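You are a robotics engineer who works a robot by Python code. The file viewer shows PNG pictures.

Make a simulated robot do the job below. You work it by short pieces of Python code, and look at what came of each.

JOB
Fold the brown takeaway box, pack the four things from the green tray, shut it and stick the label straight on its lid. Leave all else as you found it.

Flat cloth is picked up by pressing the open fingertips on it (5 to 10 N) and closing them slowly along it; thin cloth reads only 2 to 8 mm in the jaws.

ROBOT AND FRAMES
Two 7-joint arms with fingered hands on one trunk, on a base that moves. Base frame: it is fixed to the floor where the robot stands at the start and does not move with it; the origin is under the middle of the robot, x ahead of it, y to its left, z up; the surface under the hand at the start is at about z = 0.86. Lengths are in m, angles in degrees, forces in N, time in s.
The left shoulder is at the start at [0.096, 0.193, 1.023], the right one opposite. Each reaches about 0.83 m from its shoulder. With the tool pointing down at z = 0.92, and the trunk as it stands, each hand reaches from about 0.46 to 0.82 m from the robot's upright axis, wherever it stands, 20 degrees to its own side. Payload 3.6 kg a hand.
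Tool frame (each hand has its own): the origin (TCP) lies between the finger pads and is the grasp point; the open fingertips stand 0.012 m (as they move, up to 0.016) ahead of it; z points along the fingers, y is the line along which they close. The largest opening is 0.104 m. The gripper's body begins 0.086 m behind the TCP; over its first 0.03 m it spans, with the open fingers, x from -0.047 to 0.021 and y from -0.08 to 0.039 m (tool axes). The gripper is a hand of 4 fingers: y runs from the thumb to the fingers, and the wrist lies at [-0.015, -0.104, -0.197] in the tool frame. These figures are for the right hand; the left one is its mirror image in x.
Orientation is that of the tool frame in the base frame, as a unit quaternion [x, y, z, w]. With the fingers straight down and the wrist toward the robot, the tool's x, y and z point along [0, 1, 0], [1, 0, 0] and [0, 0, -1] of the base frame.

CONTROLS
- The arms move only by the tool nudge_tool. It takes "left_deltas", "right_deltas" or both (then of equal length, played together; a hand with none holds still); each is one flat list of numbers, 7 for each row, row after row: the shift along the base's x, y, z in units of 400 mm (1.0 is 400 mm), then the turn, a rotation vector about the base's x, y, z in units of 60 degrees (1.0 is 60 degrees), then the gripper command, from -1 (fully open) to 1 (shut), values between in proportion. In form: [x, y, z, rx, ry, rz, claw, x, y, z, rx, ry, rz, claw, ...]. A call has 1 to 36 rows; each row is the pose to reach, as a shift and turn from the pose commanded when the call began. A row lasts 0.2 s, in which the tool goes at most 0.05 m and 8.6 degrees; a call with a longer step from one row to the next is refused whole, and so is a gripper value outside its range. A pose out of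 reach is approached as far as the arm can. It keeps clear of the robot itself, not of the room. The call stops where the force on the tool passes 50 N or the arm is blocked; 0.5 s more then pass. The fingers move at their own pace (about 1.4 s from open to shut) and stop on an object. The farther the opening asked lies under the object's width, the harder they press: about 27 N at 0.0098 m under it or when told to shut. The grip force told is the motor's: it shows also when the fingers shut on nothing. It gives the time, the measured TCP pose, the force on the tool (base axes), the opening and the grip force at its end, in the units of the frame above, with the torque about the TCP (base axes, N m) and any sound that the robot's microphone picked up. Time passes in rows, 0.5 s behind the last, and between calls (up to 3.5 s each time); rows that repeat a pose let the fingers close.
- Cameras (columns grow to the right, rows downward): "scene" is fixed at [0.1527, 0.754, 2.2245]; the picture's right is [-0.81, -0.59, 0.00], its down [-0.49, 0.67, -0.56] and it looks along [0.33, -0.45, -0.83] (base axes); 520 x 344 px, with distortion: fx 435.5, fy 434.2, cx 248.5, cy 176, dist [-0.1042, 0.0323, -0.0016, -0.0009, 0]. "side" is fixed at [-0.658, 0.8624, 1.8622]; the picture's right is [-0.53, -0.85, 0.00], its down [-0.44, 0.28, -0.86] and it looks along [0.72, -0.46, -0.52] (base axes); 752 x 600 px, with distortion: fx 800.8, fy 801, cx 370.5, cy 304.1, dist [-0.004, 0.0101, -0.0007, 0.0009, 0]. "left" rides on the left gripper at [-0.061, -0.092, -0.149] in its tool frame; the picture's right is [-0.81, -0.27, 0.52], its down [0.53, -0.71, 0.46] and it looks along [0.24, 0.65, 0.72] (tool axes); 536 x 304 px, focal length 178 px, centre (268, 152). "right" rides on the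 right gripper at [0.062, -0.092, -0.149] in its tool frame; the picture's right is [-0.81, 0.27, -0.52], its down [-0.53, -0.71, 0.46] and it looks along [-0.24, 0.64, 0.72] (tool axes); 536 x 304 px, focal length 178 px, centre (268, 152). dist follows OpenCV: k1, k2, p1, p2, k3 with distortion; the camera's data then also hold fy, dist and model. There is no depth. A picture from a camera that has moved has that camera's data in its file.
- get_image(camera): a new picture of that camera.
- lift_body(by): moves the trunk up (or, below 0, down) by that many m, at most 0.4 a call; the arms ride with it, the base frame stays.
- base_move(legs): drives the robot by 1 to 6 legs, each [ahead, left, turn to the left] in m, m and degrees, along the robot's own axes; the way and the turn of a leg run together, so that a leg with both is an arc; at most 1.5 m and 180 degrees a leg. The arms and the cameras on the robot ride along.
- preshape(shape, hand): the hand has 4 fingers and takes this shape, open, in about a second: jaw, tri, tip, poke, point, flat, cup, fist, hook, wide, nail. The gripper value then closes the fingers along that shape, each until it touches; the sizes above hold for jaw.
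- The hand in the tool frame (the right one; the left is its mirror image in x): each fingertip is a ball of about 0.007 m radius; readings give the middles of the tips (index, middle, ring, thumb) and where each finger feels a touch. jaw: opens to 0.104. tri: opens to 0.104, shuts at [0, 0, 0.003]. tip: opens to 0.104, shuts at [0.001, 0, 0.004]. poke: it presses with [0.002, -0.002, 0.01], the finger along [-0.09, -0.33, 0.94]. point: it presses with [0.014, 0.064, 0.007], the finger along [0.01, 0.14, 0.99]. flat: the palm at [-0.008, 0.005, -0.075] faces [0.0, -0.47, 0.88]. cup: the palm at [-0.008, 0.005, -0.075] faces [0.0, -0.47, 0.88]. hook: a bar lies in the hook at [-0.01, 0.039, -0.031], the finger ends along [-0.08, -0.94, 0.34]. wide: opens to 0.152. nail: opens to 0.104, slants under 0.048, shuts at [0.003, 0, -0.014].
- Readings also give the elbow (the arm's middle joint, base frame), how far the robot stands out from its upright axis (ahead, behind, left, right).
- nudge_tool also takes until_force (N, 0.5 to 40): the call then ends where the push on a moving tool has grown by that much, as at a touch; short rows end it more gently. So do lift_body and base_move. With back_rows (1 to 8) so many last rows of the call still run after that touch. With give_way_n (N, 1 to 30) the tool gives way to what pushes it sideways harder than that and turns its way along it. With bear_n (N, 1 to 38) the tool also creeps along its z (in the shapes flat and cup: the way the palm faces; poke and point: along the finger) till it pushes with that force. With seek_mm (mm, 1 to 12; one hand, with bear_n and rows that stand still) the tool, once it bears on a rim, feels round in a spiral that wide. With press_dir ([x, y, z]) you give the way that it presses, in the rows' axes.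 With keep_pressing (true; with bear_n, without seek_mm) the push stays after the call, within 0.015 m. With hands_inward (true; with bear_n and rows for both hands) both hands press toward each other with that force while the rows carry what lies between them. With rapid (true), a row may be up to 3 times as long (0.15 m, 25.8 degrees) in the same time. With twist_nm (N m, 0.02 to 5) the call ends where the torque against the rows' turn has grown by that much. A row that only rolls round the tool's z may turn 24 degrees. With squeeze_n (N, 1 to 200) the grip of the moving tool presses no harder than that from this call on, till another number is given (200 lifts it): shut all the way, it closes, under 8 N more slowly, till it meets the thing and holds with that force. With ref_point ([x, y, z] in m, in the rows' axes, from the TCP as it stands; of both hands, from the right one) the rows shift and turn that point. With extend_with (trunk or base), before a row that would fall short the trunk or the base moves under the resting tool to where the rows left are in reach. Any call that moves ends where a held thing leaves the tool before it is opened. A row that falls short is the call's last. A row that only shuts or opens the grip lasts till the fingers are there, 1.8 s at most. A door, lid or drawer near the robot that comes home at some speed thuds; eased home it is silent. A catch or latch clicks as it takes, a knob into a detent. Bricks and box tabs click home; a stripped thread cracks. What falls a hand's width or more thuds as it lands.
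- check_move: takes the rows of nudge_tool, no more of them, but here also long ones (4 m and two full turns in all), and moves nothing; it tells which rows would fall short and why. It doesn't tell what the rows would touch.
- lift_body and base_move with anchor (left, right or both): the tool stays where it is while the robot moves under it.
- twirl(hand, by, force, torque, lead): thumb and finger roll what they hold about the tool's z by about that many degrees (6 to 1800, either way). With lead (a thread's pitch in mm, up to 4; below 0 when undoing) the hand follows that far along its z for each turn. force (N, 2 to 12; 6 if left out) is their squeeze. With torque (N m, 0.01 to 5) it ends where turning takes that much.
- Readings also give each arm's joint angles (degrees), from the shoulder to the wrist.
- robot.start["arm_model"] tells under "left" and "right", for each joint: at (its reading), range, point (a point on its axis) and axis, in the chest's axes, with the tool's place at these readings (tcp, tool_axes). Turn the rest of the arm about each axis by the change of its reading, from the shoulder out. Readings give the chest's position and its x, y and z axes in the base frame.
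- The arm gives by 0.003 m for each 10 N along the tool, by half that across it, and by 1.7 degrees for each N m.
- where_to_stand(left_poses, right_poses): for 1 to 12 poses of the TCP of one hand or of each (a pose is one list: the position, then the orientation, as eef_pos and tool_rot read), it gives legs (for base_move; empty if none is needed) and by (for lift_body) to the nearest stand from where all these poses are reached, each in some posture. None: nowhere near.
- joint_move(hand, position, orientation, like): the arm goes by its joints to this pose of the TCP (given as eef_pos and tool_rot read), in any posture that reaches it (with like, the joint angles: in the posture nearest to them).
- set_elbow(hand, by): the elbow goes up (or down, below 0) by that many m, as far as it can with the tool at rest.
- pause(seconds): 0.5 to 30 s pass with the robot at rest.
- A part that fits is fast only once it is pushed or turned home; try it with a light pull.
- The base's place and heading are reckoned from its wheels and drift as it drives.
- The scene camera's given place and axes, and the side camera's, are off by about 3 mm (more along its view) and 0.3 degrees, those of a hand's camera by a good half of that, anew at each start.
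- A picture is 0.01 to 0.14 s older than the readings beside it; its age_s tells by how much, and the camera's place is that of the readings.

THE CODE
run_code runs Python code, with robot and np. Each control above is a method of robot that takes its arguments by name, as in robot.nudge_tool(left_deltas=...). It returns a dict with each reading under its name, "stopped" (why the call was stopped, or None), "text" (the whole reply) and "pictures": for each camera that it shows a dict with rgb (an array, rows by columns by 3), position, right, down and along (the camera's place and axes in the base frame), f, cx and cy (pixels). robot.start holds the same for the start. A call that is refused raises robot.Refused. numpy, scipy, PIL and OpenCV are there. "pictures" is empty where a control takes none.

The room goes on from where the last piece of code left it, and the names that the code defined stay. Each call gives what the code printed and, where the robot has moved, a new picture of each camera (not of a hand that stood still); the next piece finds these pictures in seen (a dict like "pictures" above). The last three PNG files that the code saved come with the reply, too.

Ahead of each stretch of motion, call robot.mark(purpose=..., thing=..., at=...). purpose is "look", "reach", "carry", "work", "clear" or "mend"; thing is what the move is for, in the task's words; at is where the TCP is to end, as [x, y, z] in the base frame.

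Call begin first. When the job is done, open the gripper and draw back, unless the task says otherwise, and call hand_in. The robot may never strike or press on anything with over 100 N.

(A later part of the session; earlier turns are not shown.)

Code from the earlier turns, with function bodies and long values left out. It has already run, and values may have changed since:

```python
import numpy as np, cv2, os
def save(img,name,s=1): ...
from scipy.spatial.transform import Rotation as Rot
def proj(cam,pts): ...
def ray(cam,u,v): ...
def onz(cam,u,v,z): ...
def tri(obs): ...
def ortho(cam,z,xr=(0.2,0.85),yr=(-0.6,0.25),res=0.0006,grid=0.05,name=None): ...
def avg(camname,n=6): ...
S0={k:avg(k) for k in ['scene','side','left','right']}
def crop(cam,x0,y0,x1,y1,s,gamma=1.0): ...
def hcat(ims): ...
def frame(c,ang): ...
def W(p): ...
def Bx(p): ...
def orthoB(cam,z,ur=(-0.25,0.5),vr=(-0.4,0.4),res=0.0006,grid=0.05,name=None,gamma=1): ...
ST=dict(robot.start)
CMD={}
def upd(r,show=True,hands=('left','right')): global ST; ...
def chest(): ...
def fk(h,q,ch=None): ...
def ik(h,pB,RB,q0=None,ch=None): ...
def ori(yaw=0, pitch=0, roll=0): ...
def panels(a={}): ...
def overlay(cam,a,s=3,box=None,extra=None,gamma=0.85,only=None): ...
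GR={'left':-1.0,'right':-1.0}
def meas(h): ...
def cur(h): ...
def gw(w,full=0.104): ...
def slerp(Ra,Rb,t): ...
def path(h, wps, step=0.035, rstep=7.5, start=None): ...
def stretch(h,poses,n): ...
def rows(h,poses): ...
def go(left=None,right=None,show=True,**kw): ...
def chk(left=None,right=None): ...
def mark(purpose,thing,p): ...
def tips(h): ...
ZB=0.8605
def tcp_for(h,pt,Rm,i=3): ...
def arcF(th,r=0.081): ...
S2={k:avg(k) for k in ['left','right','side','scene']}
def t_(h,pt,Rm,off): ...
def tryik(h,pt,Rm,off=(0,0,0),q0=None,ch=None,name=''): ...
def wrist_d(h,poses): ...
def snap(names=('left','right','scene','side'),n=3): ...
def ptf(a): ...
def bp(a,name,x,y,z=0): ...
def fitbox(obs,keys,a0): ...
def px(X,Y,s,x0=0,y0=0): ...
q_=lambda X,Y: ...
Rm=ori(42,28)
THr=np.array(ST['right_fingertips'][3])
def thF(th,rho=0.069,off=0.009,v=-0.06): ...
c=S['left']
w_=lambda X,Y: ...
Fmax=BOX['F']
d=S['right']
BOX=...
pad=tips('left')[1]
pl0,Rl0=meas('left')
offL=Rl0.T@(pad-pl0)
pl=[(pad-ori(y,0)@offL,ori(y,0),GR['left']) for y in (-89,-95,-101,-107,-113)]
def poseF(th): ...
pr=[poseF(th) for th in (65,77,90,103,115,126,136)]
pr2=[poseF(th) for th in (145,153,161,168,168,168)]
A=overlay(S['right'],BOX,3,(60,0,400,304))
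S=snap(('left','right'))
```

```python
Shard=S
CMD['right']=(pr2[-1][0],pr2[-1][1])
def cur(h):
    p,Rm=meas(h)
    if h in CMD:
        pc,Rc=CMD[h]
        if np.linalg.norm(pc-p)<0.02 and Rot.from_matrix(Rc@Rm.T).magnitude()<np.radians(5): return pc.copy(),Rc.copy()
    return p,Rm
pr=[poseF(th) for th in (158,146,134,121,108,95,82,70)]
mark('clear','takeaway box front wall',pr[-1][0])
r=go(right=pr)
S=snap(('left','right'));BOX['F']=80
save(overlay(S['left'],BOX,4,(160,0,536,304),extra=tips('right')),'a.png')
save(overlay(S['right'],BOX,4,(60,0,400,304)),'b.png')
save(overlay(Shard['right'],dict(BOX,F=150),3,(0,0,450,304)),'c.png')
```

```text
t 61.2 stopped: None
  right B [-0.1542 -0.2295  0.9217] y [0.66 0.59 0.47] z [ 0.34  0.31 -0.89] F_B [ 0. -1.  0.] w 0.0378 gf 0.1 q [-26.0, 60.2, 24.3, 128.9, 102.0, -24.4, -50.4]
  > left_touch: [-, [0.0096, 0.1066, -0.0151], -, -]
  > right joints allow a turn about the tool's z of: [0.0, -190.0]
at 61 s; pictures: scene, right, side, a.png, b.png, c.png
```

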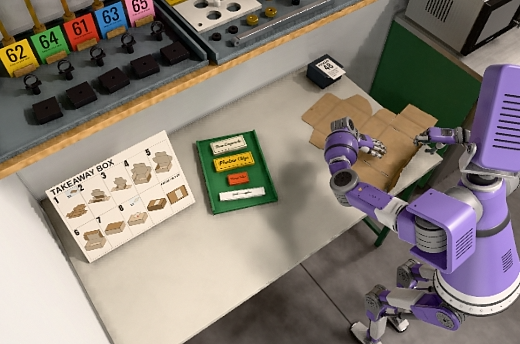

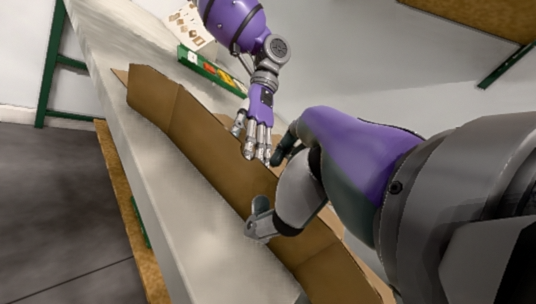

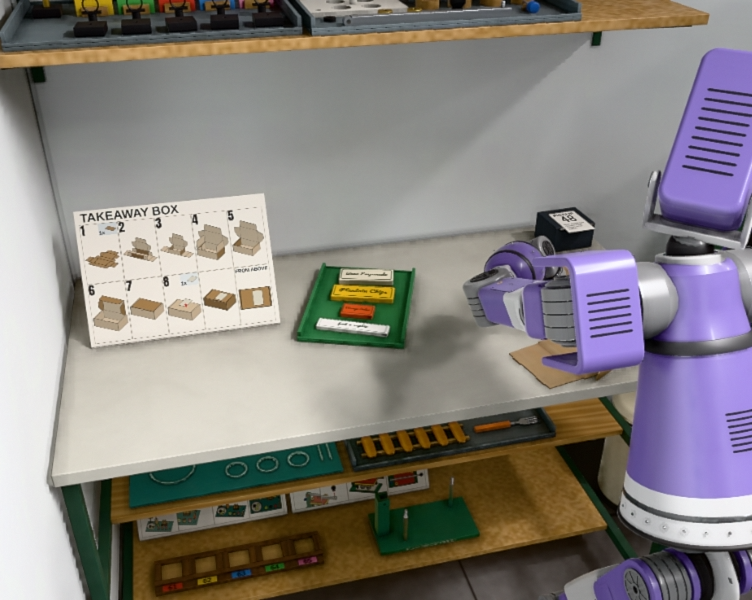

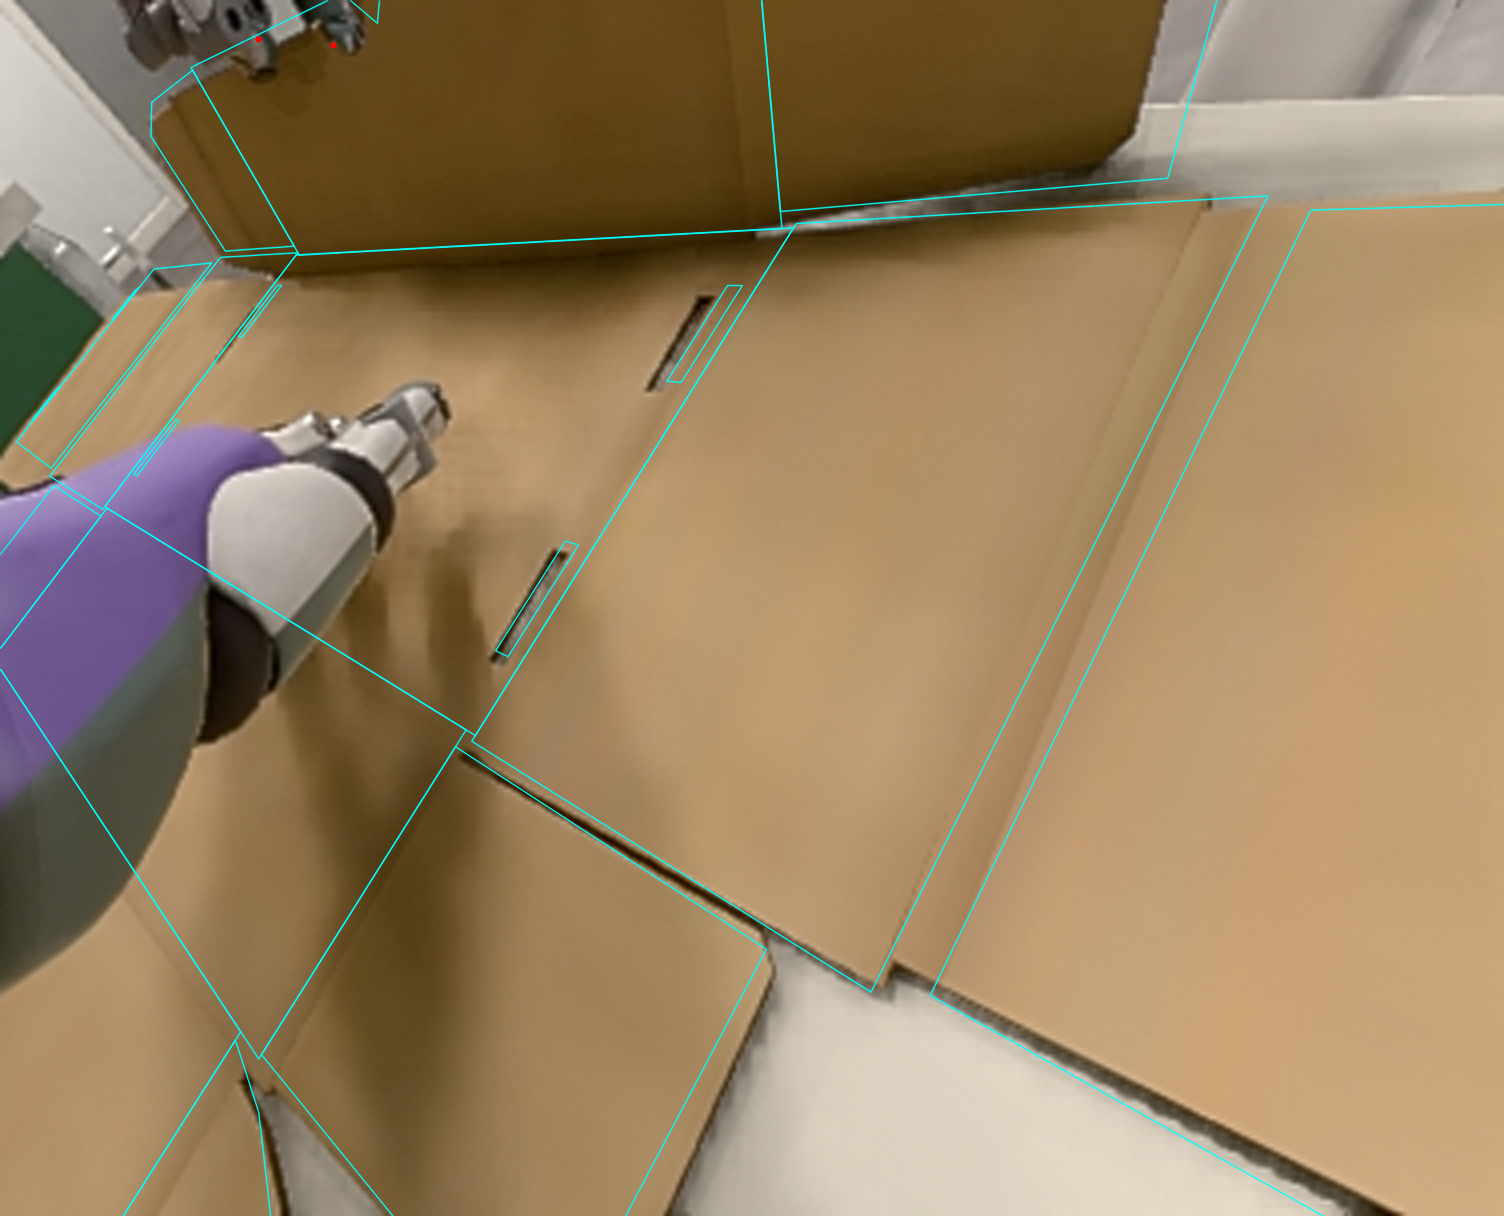

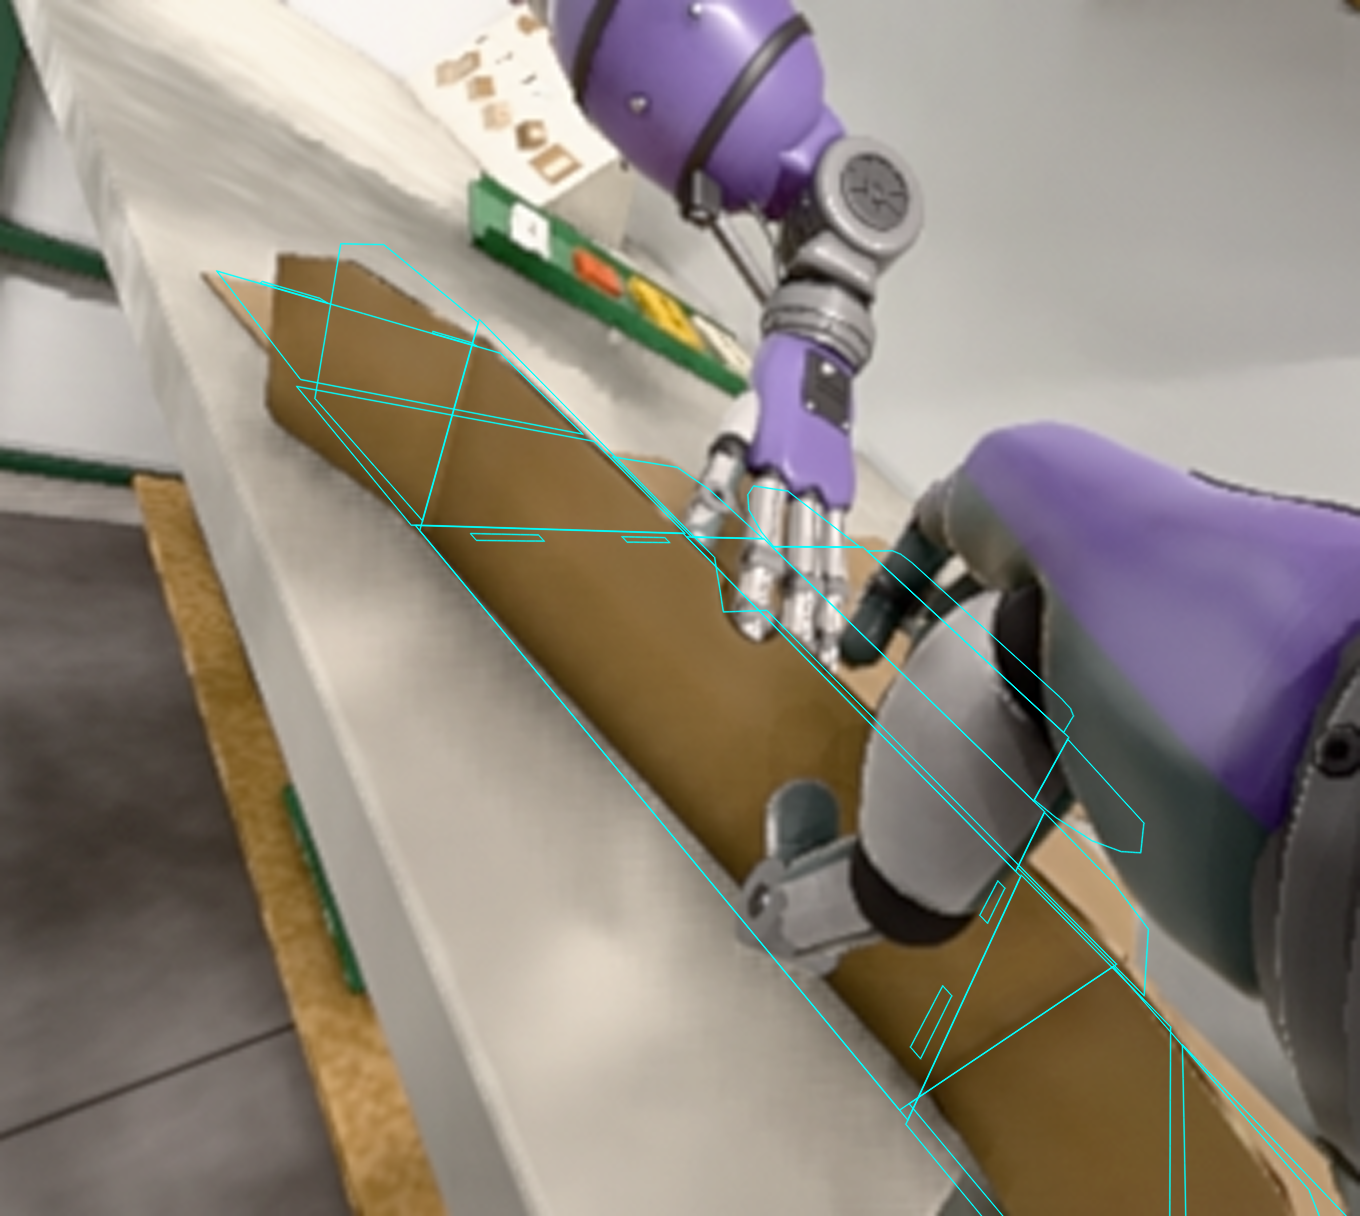

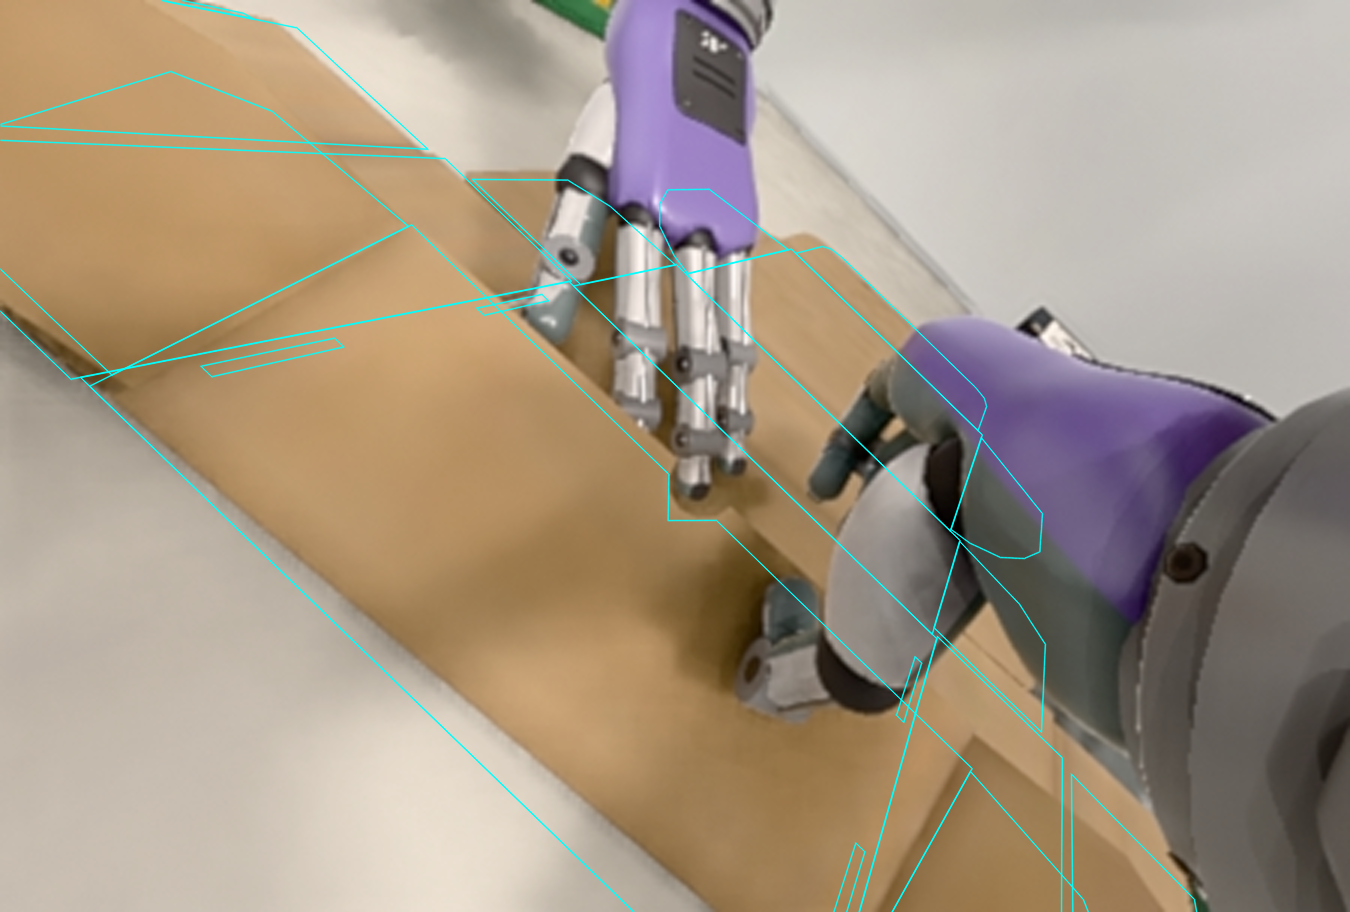

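```python
c=S['left'];d=S['right']
BOX=fitbox([(c,'floor',(-.041,.115),q_(681,343)),(c,'floor',(.041,.115),q_(529,605)),(c,'floor',(-.041,-.116),q_(236,335)),(c,'Ol',(-.078,.204),q_(1212,196)),(c,'Ol',(.078,.204),q_(885,997)),(c,'floor',(.079,.118),q_(460,755)),
 (d,'Nl',(-.071,.29),w_(202,272)),(d,'F',(-.158,.118),w_(485,337)),(d,'F',(-.158,-.118),w_(1122,985)),(d,'EFl',(-.141,.19),w_(278,253)),(c,'F',(-.158,-.118),q_(170,100))],['u','v','yaw','F','EFl'],BOX)
c=Shard['left'];d=Shard['right']
a=fitbox([(c,'F',(-.158,.118),q_(567,332)),(c,'F',(-.158,-.118),q_(150,328)),(d,'F',(-.158,.118),px(415,230,3)),(d,'F',(-.158,-.118),px(975,737,3))],['F'],BOX)
# tool frame of the left hand from its camera
def toolfromcam(h,cam):
    s=-1 if h=='left' else 1
    c0=S0[h];p0=np.array(robot.start[h+'_eef_pos']);Rt=Rot.from_quat(robot.start[h+'_tool_rot']).as_matrix()
    C0=np.stack([c0['right'],c0['down'],c0['along']],1);C=np.stack([cam['right'],cam['down'],cam['along']],1)
    Rr=C@C0.T;return cam['position']+Rr@(p0-c0['position']),Rr@Rt
def onplane(cam,pxl,p,Rt,x):
    dd=Rt.T@ray(cam,*pxl);o=Rt.T@(cam['position']-p);return o+dd*(x-o[0])/dd[0]
p,Rt=toolfromcam('left',S2['left'])
for n,XY,x in (('tip',(942,405),-.006),('DIP',(940,383),-.014),('PIP',(943,322),-.015),('MCP',(953,185),-.006),('thIP',(600,205),-.011),('thMCP',(660,115),0),('thbase',(720,50),0)):
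    print(n,onplane(S2['right'],px(*XY,4),p,Rt,x))
print(Bx(p),Rt.T@(S2['right']['position']-p))
```

```text
{'u': -0.07, 'v': -0.1777, 'yaw': 13.1736, 'F': 73.9036, 'EFl': -13.8901} res [-0.   0.2 -0.2  1.4 -0.4  0.5  0.9 -0.1  0.5 -0.9 -0.7  0.4  1.5  0.7 -1.9 -0.3  4.7 -1.9  0.   0.1  1.3 -2.5]
{'F': 150.1695} res [-5.   1.5 -8.8  0.9  5.2  0.3  3.  -2.9]
tip [-0.006   0.0593  0.0067]
DIP [-0.014   0.0526 -0.0085]
PIP [-0.015   0.0438 -0.0324]
MCP [-0.006   0.0308 -0.0696]
thIP [-0.011  -0.0547 -0.0169]
thMCP [ 0.     -0.0449 -0.0439]
thbase [ 0.     -0.0335 -0.0677]
[0.0007 0.0819 0.8739] [-0.2275 -0.0023 -0.1698]
at 61 s; pictures: none, as the robot has not moved
```

```python
def chain(pts,rs,n=4):
    o=[]
    for i in range(len(pts)-1):
        for t in np.linspace(0,1,n,endpoint=False): o.append(np.r_[np.array(pts[i])*(1-t)+np.array(pts[i+1])*t,rs[i]*(1-t)+rs[i+1]*t])
    o.append(np.r_[pts[-1],rs[-1]]);return o
def handmodel(h,shape='jaw',w=0.104):
    parts={};t=1-w/0.104;L=lambda a,b:np.array(a)*(1-t)+np.array(b)*t
    mx=[0.008,-0.013,-0.034];tx=[0.006,-0.011,-0.028]
    for i,n in enumerate(('idx','mid','ring')):
        M=np.array([mx[i],0.026,-0.070+(0.004 if i==1 else 0)])
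        if shape=='flat':
            T=np.array([[0.0105,0.097,-0.025],[-0.011,0.104,-0.02],[-0.033,0.097,-0.023]][i]);pts=[M,(M+T)/2,T];rs=[.01,.009,.0075]
        elif shape in('tip','nail','poke','point') and i>0:
            pts=[M,[tx[i],0.033,-0.028],[tx[i],0.006,-0.026],[tx[i],-0.005,-0.048]];rs=[.01,.009,.008,.0075]
        elif shape=='nail':
            y=w/2+0.007;pts=[M,[0.002,y+0.032,-0.034],[0.002,y+0.016,-0.015],[0.002,y,-0.013]];rs=[.01,.009,.008,.0075]
        elif shape=='poke':
            pts=[M,[0.005,0.018,-0.03],[0.003,0,0.003]];rs=[.01,.009,.0075]
        else:
            pts=[M,L([tx[i],0.044,-0.032],[tx[i],0.021,-0.030]),L([tx[i],0.053,-0.010],[tx[i],0.011,-0.009]),L([tx[i],0.0585,0.0035],[tx[i],0.007,0.004])];rs=[.01,.009,.008,.0075]
        parts[n]=chain(pts,rs)
    if shape=='flat': pts=[[0.008,-0.028,-0.095],[0.016,-0.008,-0.08],[0.028,0.015,-0.067],[0.04,0.055,-0.046]];rs=[.017,.017,.012,.0075]
    elif shape=='nail':
        y=-w/2-0.008;pts=[[0,-0.025,-0.095],[0,-0.036,-0.07],[0,y-0.022,-0.045],[0,y-0.026,-0.018],[0,y,-0.015]];rs=[.018,.018,.012,.009,.0075]
    elif shape in('poke','point'): pts=[[0,-0.025,-0.095],[0,-0.025,-0.07],[0,-0.025,-0.045],[0,-0.005,-0.03]];rs=[.018,.018,.012,.008]
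    else: pts=[[0,-0.025,-0.095],L([0,-0.034,-0.068],[0,-0.027,-0.066]),L([0,-0.045,-0.044],[0,-0.027,-0.04]),L([0,-0.055,-0.019],[0,-0.02,-0.016]),L([0,-0.06,0.002],[0,-0.008,0.003])];rs=[.018,.018,.012,.0095,.0075]
    parts['thumb']=chain(pts,rs)
    parts['palm']=sum([chain([[x,0.018,-0.079],[x*0.8-0.003,-0.045,-0.118]],[.014,.018],5) for x in (0.008,-0.013,-0.033)],[])
    parts['wrist']=chain([[-0.015,-0.055,-0.131],[-0.015,-0.08,-0.165],[-0.015,-0.104,-0.197]],[.033,.035,.055],2)
    parts['cam']=chain([[0.02,-0.07,-0.14],[0.062,-0.092,-0.149]],[.008,.016],3)
    parts={k:np.array(v) for k,v in parts.items()}
    if h=='left':
        for v in parts.values(): v[:,0]*=-1
    return parts
def placed(h,p,Rm,shape='jaw',w=0.104):
    return {k:np.c_[p+v[:,:3]@Rm.T,v[:,3]] for k,v in handmodel(h,shape,w).items()}
def polydist(P_,poly):
    n=np.cross(poly[1]-poly[0],poly[2]-poly[1]);n/=np.linalg.norm(n);e1=(poly[1]-poly[0]);e1/=np.linalg.norm(e1);e2=np.cross(n,e1)
    Q=np.c_[(poly-poly[0])@e1,(poly-poly[0])@e2].astype(np.float32)*1000
    dd=np.array([max(0,-cv2.pointPolygonTest(Q,(float((x-poly[0])@e1*1000),float((x-poly[0])@e2*1000)),True))/1000 for x in P_])
    return np.hypot(dd,(P_-poly[0])@n)
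def tabledist(P_):
    dx=np.maximum(-0.224-P_[:,0],0);dy=np.maximum(-0.328-P_[:,1],0);dz=np.maximum(np.maximum(P_[:,2]-0.860,0.83-P_[:,2]),0)
    return np.sqrt(dx*dx+dy*dy+dz*dz)
def clear(H,a,other=None,thr=0.004,skip=()):
    out=[]
    pn={k:v for k,v in panels(a).items() if not k.startswith(('slot','tab'))}
    for k,v in H.items():
        for n,poly in pn.items():
            if n in skip: continue
            dd=(polydist(v[:,:3],poly)-v[:,3]-0.001).min()
            if dd<thr: out.append('%s-%s %.0f'%(k,n,dd*1000))
        dd=(tabledist(v[:,:3])-v[:,3]).min()
        if dd<thr: out.append('%s-table %.0f'%(k,dd*1000))
        if other:
            for k2,v2 in other.items():
                dd=(np.linalg.norm(v[:,None,:3]-v2[None,:,:3],axis=2)-v[:,None,3]-v2[None,:,3]).min()
                if dd<0.012: out.append('%s-other.%s %.0f'%(k,k2,dd*1000))
    return out
def draw(a,hands,name=None,size=460,scale=900):
    ims=[];cen=np.array([a['u'],a['v'],0.93])
    Ry=Rot.from_euler('z',a.get('yaw',0),degrees=True).as_matrix()
    for ax in (((0,-1,0),(-1,0,0)),((1,0,0),(0,0,-1)),((0,-1,0),(0,0,-1))):
        im=np.full((size,size,3),255,np.uint8);A=np.array(ax,float)@Ry.T
        f=lambda P_:((P_-cen)@A.T*scale+size/2).round().astype(int)
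        cv2.polylines(im,[f(np.array([[-.224,.5,.86],[-.224,-.328,.86],[.5,-.328,.86],[.5,.5,.86]]))],True,(0,160,0),1)
        for n,poly in panels(a).items(): cv2.polylines(im,[f(poly)],True,(160,100,20),1,cv2.LINE_AA)
        for H,col in zip(hands,((200,0,200),(0,0,255),(0,150,150))):
            for v in H.values():
                for s in v: cv2.circle(im,tuple(f(s[:3]).tolist()),int(s[3]*scale),col,1,cv2.LINE_AA)
        ims.append(im)
    im=np.hstack(ims)
    if name: save(im,name)
    return im
def Rz(dg): return Rot.from_euler('z',dg,degrees=True).as_matrix()
def Ry_(dg): return Rot.from_euler('y',dg,degrees=True).as_matrix()
def Rx_(dg): return Rot.from_euler('x',dg,degrees=True).as_matrix()
def BW(a,p): return np.array([a['u'],a['v'],ZB])+Rz(a['yaw'])@np.array(p,float)
def toBox(a,p): return (np.array(p,float)-np.array([a['u'],a['v'],ZB]))@Rz(a['yaw'])
BOX.update(EFr=-14,F=75)
pad=tips('left')[1];print('pad in box',toBox(BOX,pad))
def turned(a,piv,dg):
    c=np.array([a['u'],a['v'],0]);piv=np.array([piv[0],piv[1],0]);c=piv+Rz(dg)@(c-piv)
    return dict(a,u=c[0],v=c[1],yaw=a['yaw']+dg)
B2=turned(BOX,pad,-26);print(B2)
MIDL=np.array([0.011,0.104,-0.02])
RL=Rz(B2['yaw'])@ori(-90,10);pL=BW(B2,[-0.018,0.05,0.008])-RL@MIDL
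HL=placed('left',pL,RL,'flat');tryik('left',pL,RL,name='hold')
MID=np.array([-0.011,0.0585,0.0035])
def fork(a,K,rho,v,off,roll,yaw=20,dip=0):
    # roll 0: fingers below the thumb, 90: fingers beyond the thumb; yaw turns the fingers away from the robot
    z=np.array([0,1,0.]);y=np.array([np.sin(np.radians(roll)),0,-np.cos(np.radians(roll))]);Rm=np.stack([np.cross(y,z),y,z],1)
    Rm=Rz(a['yaw'])@Rx_(-dip)@Rot.from_rotvec(-Rm[:,0]*np.radians(-yaw)).as_matrix()@Rm
    pt=bp(dict(a,K=K),'K',0.0765+rho,v,-off)
    return pt-Rm@MID,Rm
ims=[]
for K,rho,v,off,roll,yaw,dip in ((0,.13,-.14,.026,45,0,0),(20,.13,-.12,.015,50,0,0),(45,.125,-.105,.009,55,0,0),(90,.125,-.105,.017,75,0,5),(120,.125,-.105,.02,85,0,10),(146,.125,-.105,.022,90,0,15)):
    p,Rm=fork(B2,K,rho,v,off,roll,yaw,dip);a=dict(B2,K=K);H=placed('right',p,Rm)
    print(K,clear(H,a,HL),'| L',clear(HL,a));tryik('right',p,Rm,q0=[40,30,0,70,60,-60,60])
    if K in(0,90,146): ims.append(draw(a,[H,HL],scale=700))
save(np.vstack(ims),'a.png')
```

```text
pad in box [0.0212 0.0086 0.0061]
{'u': np.float64(-0.07383112388097061), 'v': np.float64(-0.16820483903145242), 'yaw': -12.8264179176627, 'F': 75, 'EFl': -13.890142660448431, 'EFr': -14}
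hold [ 73.  25. -68.  81.  96. -61. -65.] err 0.0 elbow [-0.23  0.32  1.04] wrist [-0.02  0.11  1.01]
0 ['idx-Wr -5'] | L ['idx-floor 3', 'mid-floor -0', 'mid-table 1', 'ring-floor 1', 'ring-table 3']
 [ 58.  34.  11.  34.  86. -79.  31.] err 0.0 elbow [-0.29 -0.36  1.03] wrist [-0.06 -0.52  0.95]
20 ['idx-L 3', 'idx-Wr -9', 'mid-Wr -9', 'ring-Wr 1'] | L ['idx-floor 3', 'mid-floor -0', 'mid-table 1', 'ring-floor 1', 'ring-table 3']
 [ 48.  35.  12.  58.  91. -76.  43.] err 0.0 elbow [-0.32 -0.36  1.  ] wrist [-0.07 -0.5   0.99]
45 ['idx-L -5', 'idx-Wr -8', 'mid-L -2', 'mid-Wr -9', 'ring-L 1', 'ring-Wr -10'] | L ['idx-floor 3', 'mid-floor -0', 'mid-table 1', 'ring-floor 1', 'ring-table 3']
 [ 37.  36.  17.  80.  93. -73.  52.] err 0.0 elbow [-0.37 -0.36  0.99] wrist [-0.11 -0.47  1.03]
90 ['idx-Wr -9', 'mid-Wr -9', 'ring-L 2', 'ring-Wr -9', 'palm-Wr 3'] | L ['idx-floor 3', 'mid-floor -0', 'mid-table 1', 'ring-floor 1', 'ring-table 3']
 [ 18.  28.  32. 105.  95. -70.  40.] err 0.0 elbow [-0.46 -0.34  0.95] wrist [-0.2  -0.45  1.04]
120 ['idx-Wr -1', 'mid-Wr -9', 'ring-L 1', 'ring-Wr -8', 'palm-Wr -10'] | L ['idx-floor 3', 'mid-floor -0', 'mid-table 1', 'ring-floor 1', 'ring-table 3']
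 [  7.  21.  39. 114.  98. -71.  26.] err 0.0 elbow [-0.52 -0.31  0.94] wrist [-0.27 -0.43  1.02]
146 ['ring-L -0', 'ring-Wr -9', 'thumb-Wr -5', 'palm-Wr -6'] | L ['idx-floor 3', 'mid-floor -0', 'mid-table 1', 'ring-floor 1', 'ring-K -0', 'ring-L 2', 'ring-EKl -5', 'ring-Wl -2', 'ring-table 3', 'palm-EKl -4', 'palm-Wl -10']
 [ -1.  16.  41. 117. 100. -71.  12.] err 0.0 elbow [-0.56 -0.28  0.94] wrist [-0.31 -0.42  1.  ]
at 61 s; pictures: a.png
```

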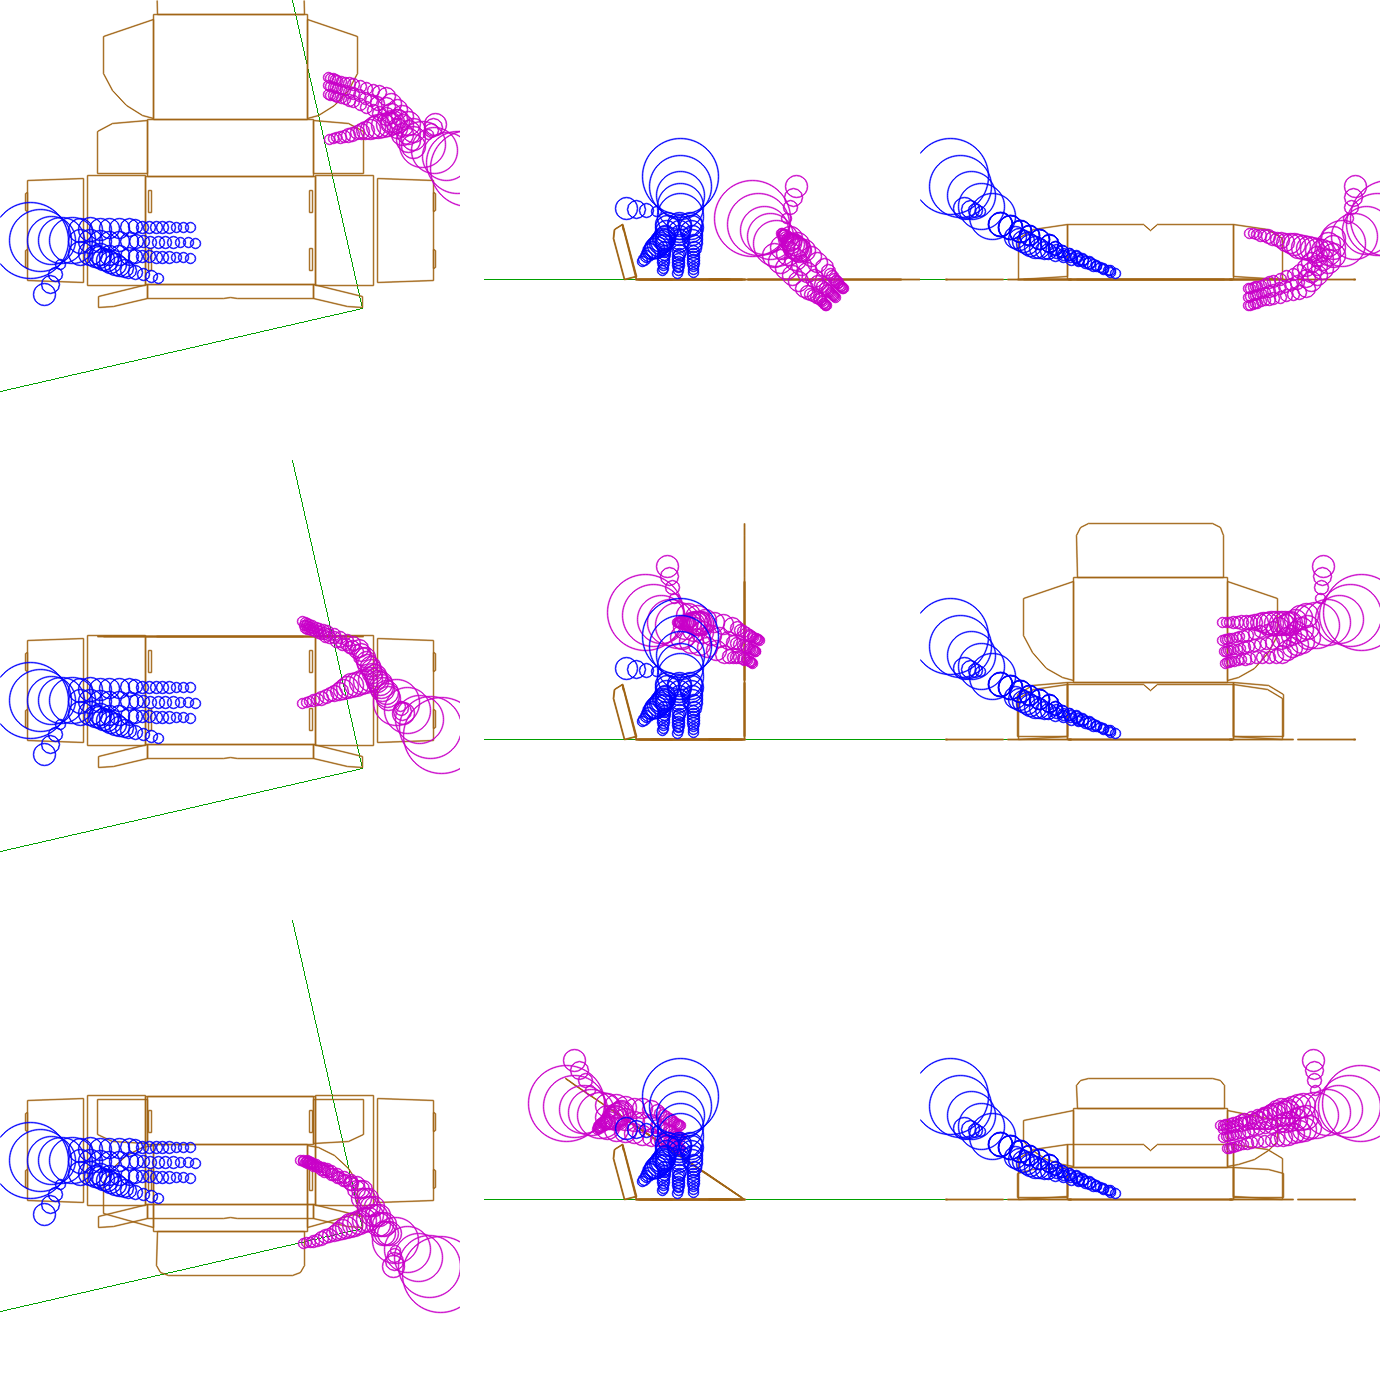

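```python
def hookpose(a,x,y,hh,yawrel=5,pit=-20):
    Rm=Rz(a['yaw'])@ori(yawrel,pit);return BW(a,[x,y,hh])-Rm@MID,Rm
p,Rm0=meas('right')
w1=(p+[-0.005,-0.02,0.03],None,None);w2=(np.array([-0.14,-0.31,0.972]),ori(36,16),None)
pA=path('right',[w1,w2])
st=(w2[0],w2[1],-1.0)
pB=path('right',[(*hookpose(BOX,0.085,-0.262,0.075,8,-14),-1),(*hookpose(BOX,0.097,-0.262,0.025),-1),(*hookpose(BOX,0.095,-0.262,-0.007),-1,0.02)],start=st)
pC=[(*hookpose(BOX,0.083,-0.262,-0.007),-1)]+[(*hookpose(turned(BOX,pad,dg),0.082,-0.262,-0.007),-1) for dg in (-2,-5,-9,-13,-17,-21,-24,-26)]
for p,Rm,g in pA: print('A',clear(placed('right',p,Rm,'nail',0.037),BOX))
for p,Rm,g in pB: print('B',clear(placed('right',p,Rm),BOX))
print(wrist_d('right',pA+pB+pC))
r=chk(right=pA+pB+pC)
draw(BOX,[placed('right',*pC[0][:2]),placed('left',*meas('left'),'flat')],'a.png',scale=700)
```

```text
A []
A []
A []
A []
B []
B []
B []
B []
B []
B []
B []
B []
B []
B []
[0.308 0.306 0.312 0.323 0.349 0.377 0.408 0.442 0.478 0.516 0.528 0.541 0.543 0.546 0.538 0.529 0.518 0.502 0.486 0.469 0.452 0.439 0.431]
every row is in reach
right fingertips at the last pose, as now bent (base frame): [[0.23, -0.68, 0.88], [0.21, -0.683, 0.922], [0.203, -0.698, 0.93], [0.186, -0.66, 0.899]]
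at 61 s; pictures: scene, side, a.png
```

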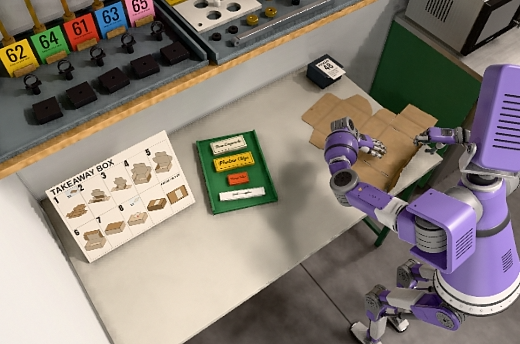

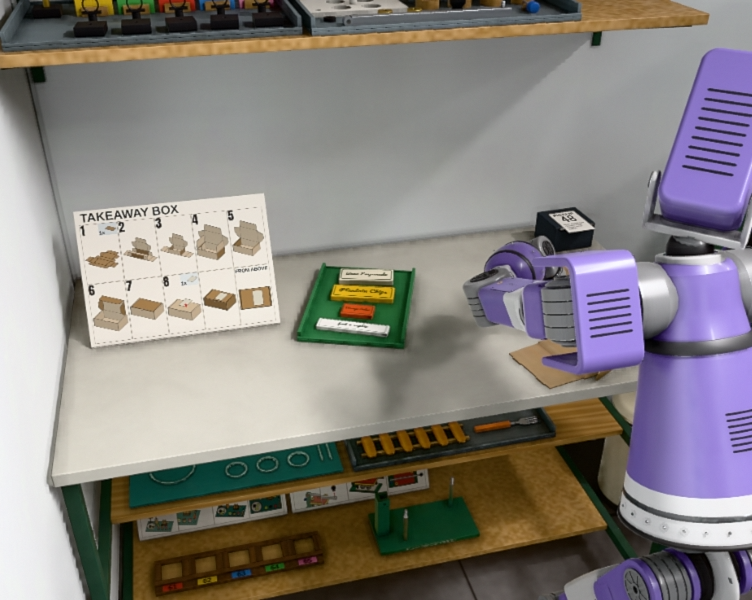

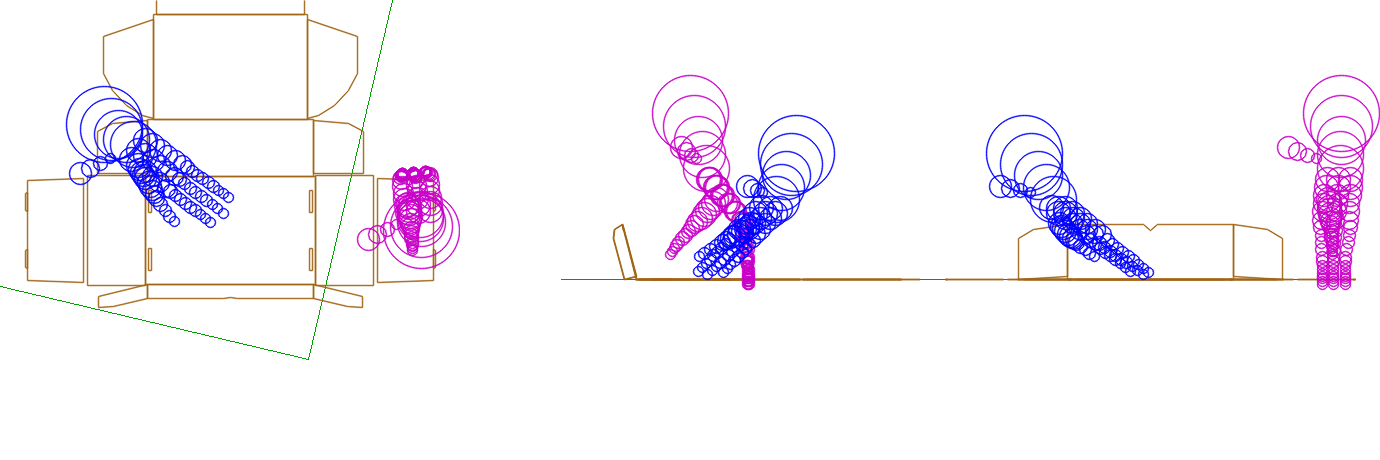

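```python
mark('reach','takeaway box side flap',pB[-1][0])
pl0,Rl0=cur('left')
r=go(right=pA,left=[(pl0+[0,0,0.0075],Rl0,GR['left'])]);CMD.pop('left',None)
upd(robot.preshape(shape='jaw',hand='right'),hands=('right',));GR['right']=-1.0
r=go(right=pB);print(ST['left_wrist_force'],tips('right'))
S=snap(('left','right'))
save(overlay(S['right'],BOX,4,(60,0,400,304),extra=tips('right')),'b.png')
```

```text
t 62.5 stopped: None
  left B [-0.0199 -0.0629  0.8499] y [-0.39 -0.92  0.  ] z [-0.01 -0.   -1.  ] F_B [ 2.2 -1.2  7.4] w 0.0 gf 0.0 q [86.2, 7.4, -74.1, 57.5, 96.7, -71.7, -72.6]
  right B [-0.1374 -0.3117  0.9724] y [0.78 0.56 0.27] z [ 0.22  0.16 -0.96] F_B [-0.7  0.3 -0.7] w 0.0378 gf 0.1 q [-35.4, 66.4, 49.8, 125.9, 98.0, -39.5, -30.7]
  > left_touch: [-, [0.011, 0.1035, -0.0108], -, -]
  > left joints allow a turn about the tool's z of: [30.0, -200.0]
  > right joints allow a turn about the tool's z of: [50.0, -180.0]
t 63.4 stopped: None
  right B [-0.1373 -0.3111  0.9725] y [0.78 0.56 0.27] z [ 0.22  0.16 -0.96] F_B [ 0.1  0.1 -1. ] w 0.0947 gf 0.1 q [-35.4, 66.5, 49.6, 125.8, 98.0, -39.6, -30.8]
  > left_touch: [-, [0.0104, 0.1054, -0.0135], -, -]
t 65.9 stopped: None
  right B [ 0.0318 -0.4165  0.8757] y [ 0.89  0.3  -0.35] z [-0.33 -0.11 -0.94] F_B [ 0.   0.  -0.4] w 0.0979 gf 0.0 q [-58.2, 127.4, 45.7, 60.3, 123.5, -45.3, -24.2]
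  > left_touch: [-, [0.0101, 0.1067, -0.0143], -, -]
  > right joints allow a turn about the tool's z of: [100.0, -20.0]
[1.3, 0.8, 5.2] [[ 0.0782 -0.3942  0.8517]
 [ 0.086  -0.4102  0.852 ]
 [ 0.0937 -0.4257  0.8544]
 [-0.0219 -0.4343  0.8965]]
at 66 s; pictures: scene, right, left, side, b.png
```

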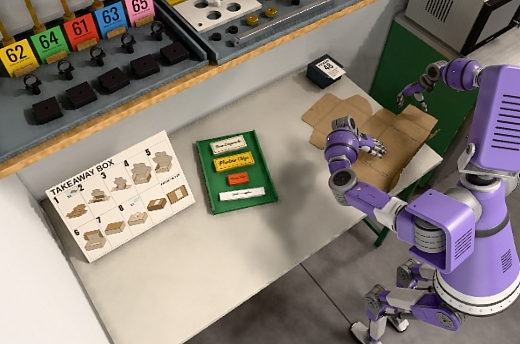

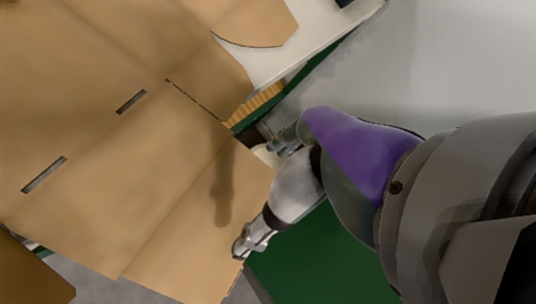

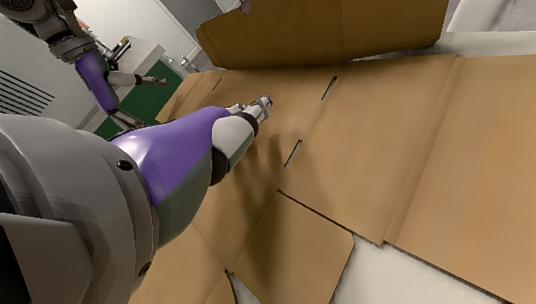

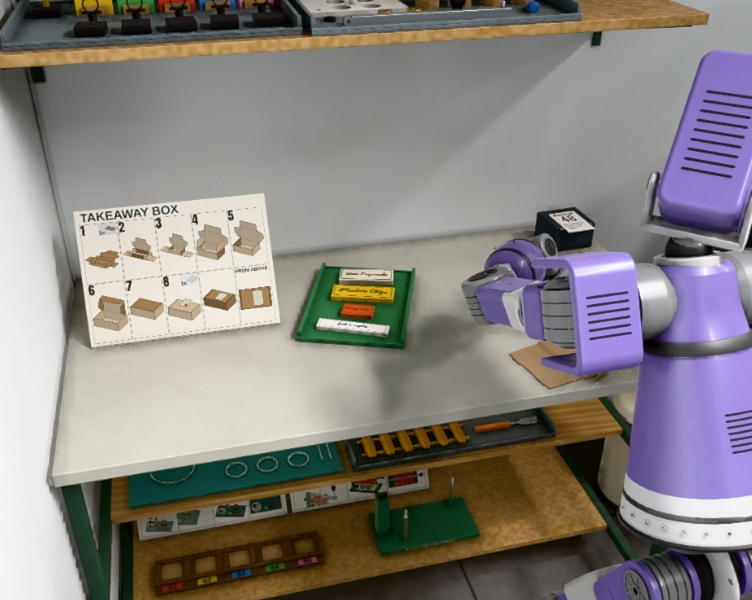

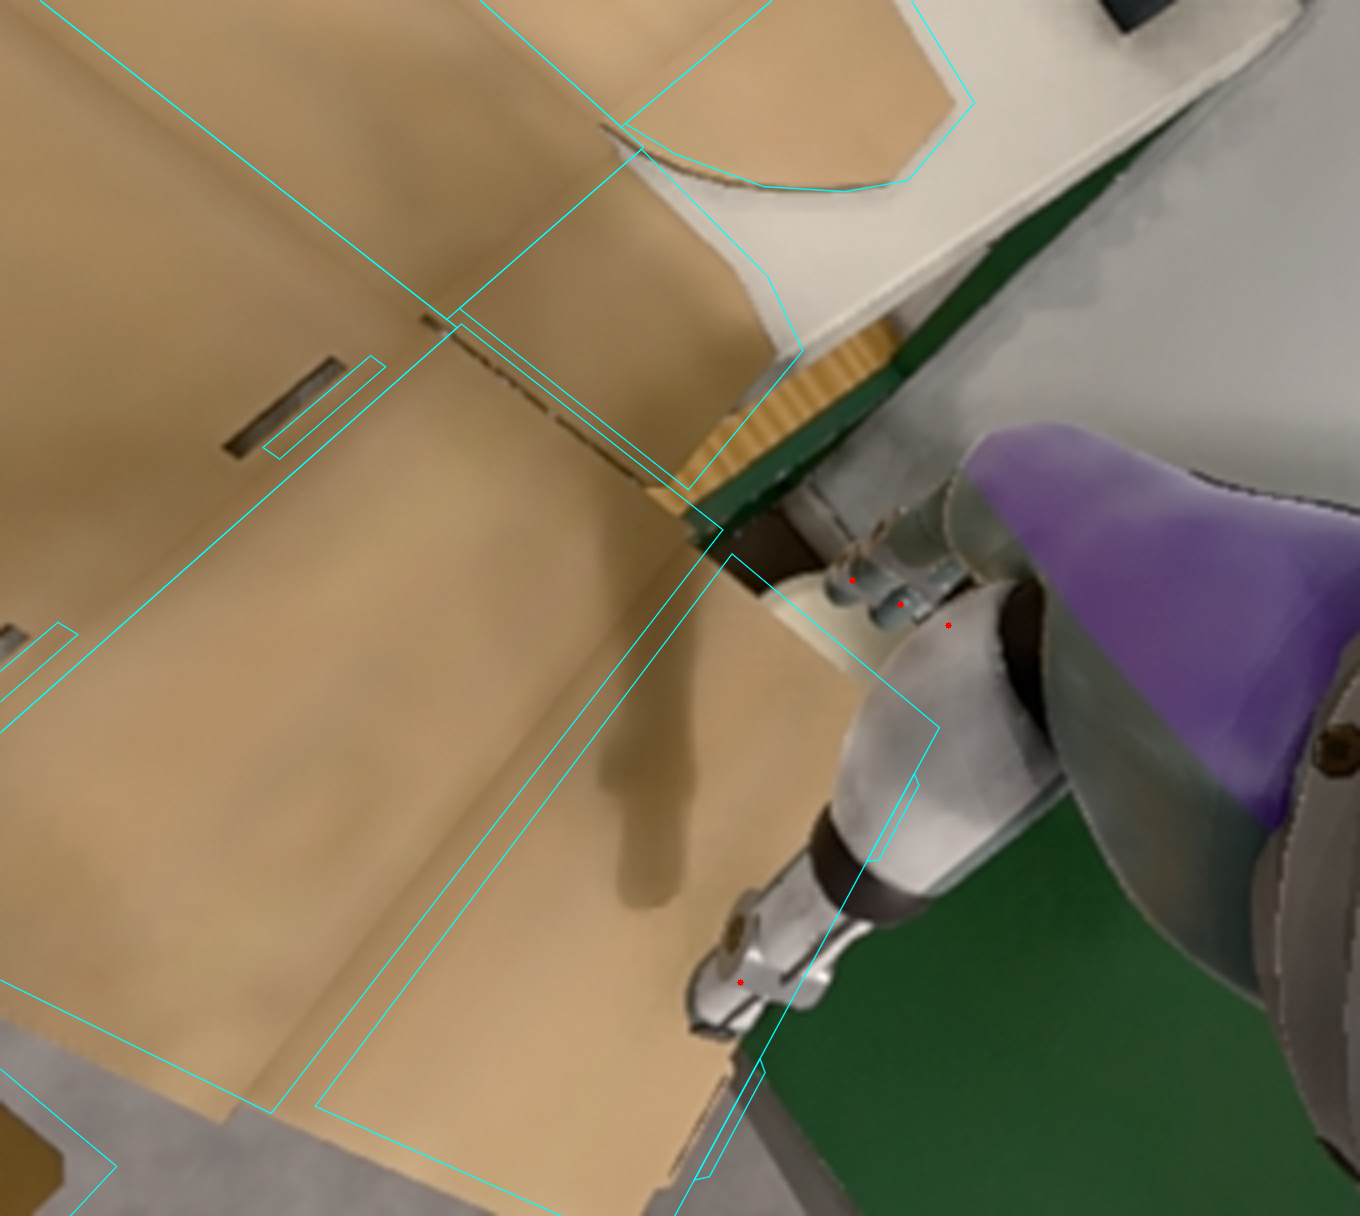

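```python
d=S['right']
BOX=fitbox([(d,'floor',(.041,-.115),w_(284,408)),(d,'floor',(.079,-.118),w_(424,318)),(d,'Or',(-.078,-.204),w_(225,1122)),(d,'Wr',(.277,-.181),w_(955,102)),(d,'EKr',(.141,-.19),w_(777,352))],['u','v','yaw'],BOX)
pad=tips('left')[1]
pC=[(*hookpose(BOX,0.083,-0.262,-0.007),-1)]+[(*hookpose(turned(BOX,pad,dg),0.082,-0.262,-0.007),-1) for dg in (-2,-5,-9,-13,-17,-21,-24,-26,-27)]
r=chk(right=pC)
mark('work','takeaway box',pC[-1][0])
r=go(right=pC);print(ST['left_wrist_force'],tips('right'),tips('left'),Bx(ST['right_elbow']))
BOX=turned(BOX,pad,-27)
S=snap(('left','right'))
save(overlay(S['left'],BOX,4,(160,0,536,304),extra=tips('right')),'a.png')
save(overlay(S['right'],BOX,4,(0,0,340,304),extra=tips('right')),'b.png')
```

```text
{'u': -0.0763, 'v': -0.1739, 'yaw': 13.2112} res [ 1.  -0.5 -0.9 -1.5 -0.1  1.9  0.7 -0.7  0.8 -0.6]
every row is in reach
right fingertips at the last pose, as now bent (base frame): [[0.245, -0.677, 0.853], [0.24, -0.694, 0.852], [0.234, -0.71, 0.855], [0.146, -0.634, 0.896]]
t 68.4 stopped: None
  right B [-0.1089 -0.4151  0.8759] y [ 0.93 -0.14 -0.34] z [-0.34  0.05 -0.94] F_B [ 0.7 -0.2  0.4] w 0.098 gf 0.0 q [-24.5, 102.9, 17.1, 102.7, 80.5, -43.2, 35.6]
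  > left_touch: [-, [0.0107, 0.1062, -0.0141], -, -]
  > right_touch: [[0.0071, 0.0496, -0.0019], -, -, -]
  > right joints allow a turn about the tool's z of: [150.0, -90.0]
[-0.3, 1.1, 6.9] [[-0.0552 -0.4178  0.8532]
 [-0.0576 -0.4342  0.8525]
 [-0.0578 -0.4515  0.855 ]
 [-0.1649 -0.4064  0.8963]] [[-0.07   -0.1428  0.8726]
 [-0.0534 -0.1611  0.8674]
 [-0.0293 -0.1623  0.8722]
 [-0.0799 -0.0961  0.8957]] [-0.3777 -0.4773  1.2497]
at 68 s; pictures: scene, right, side, a.png, b.png
```

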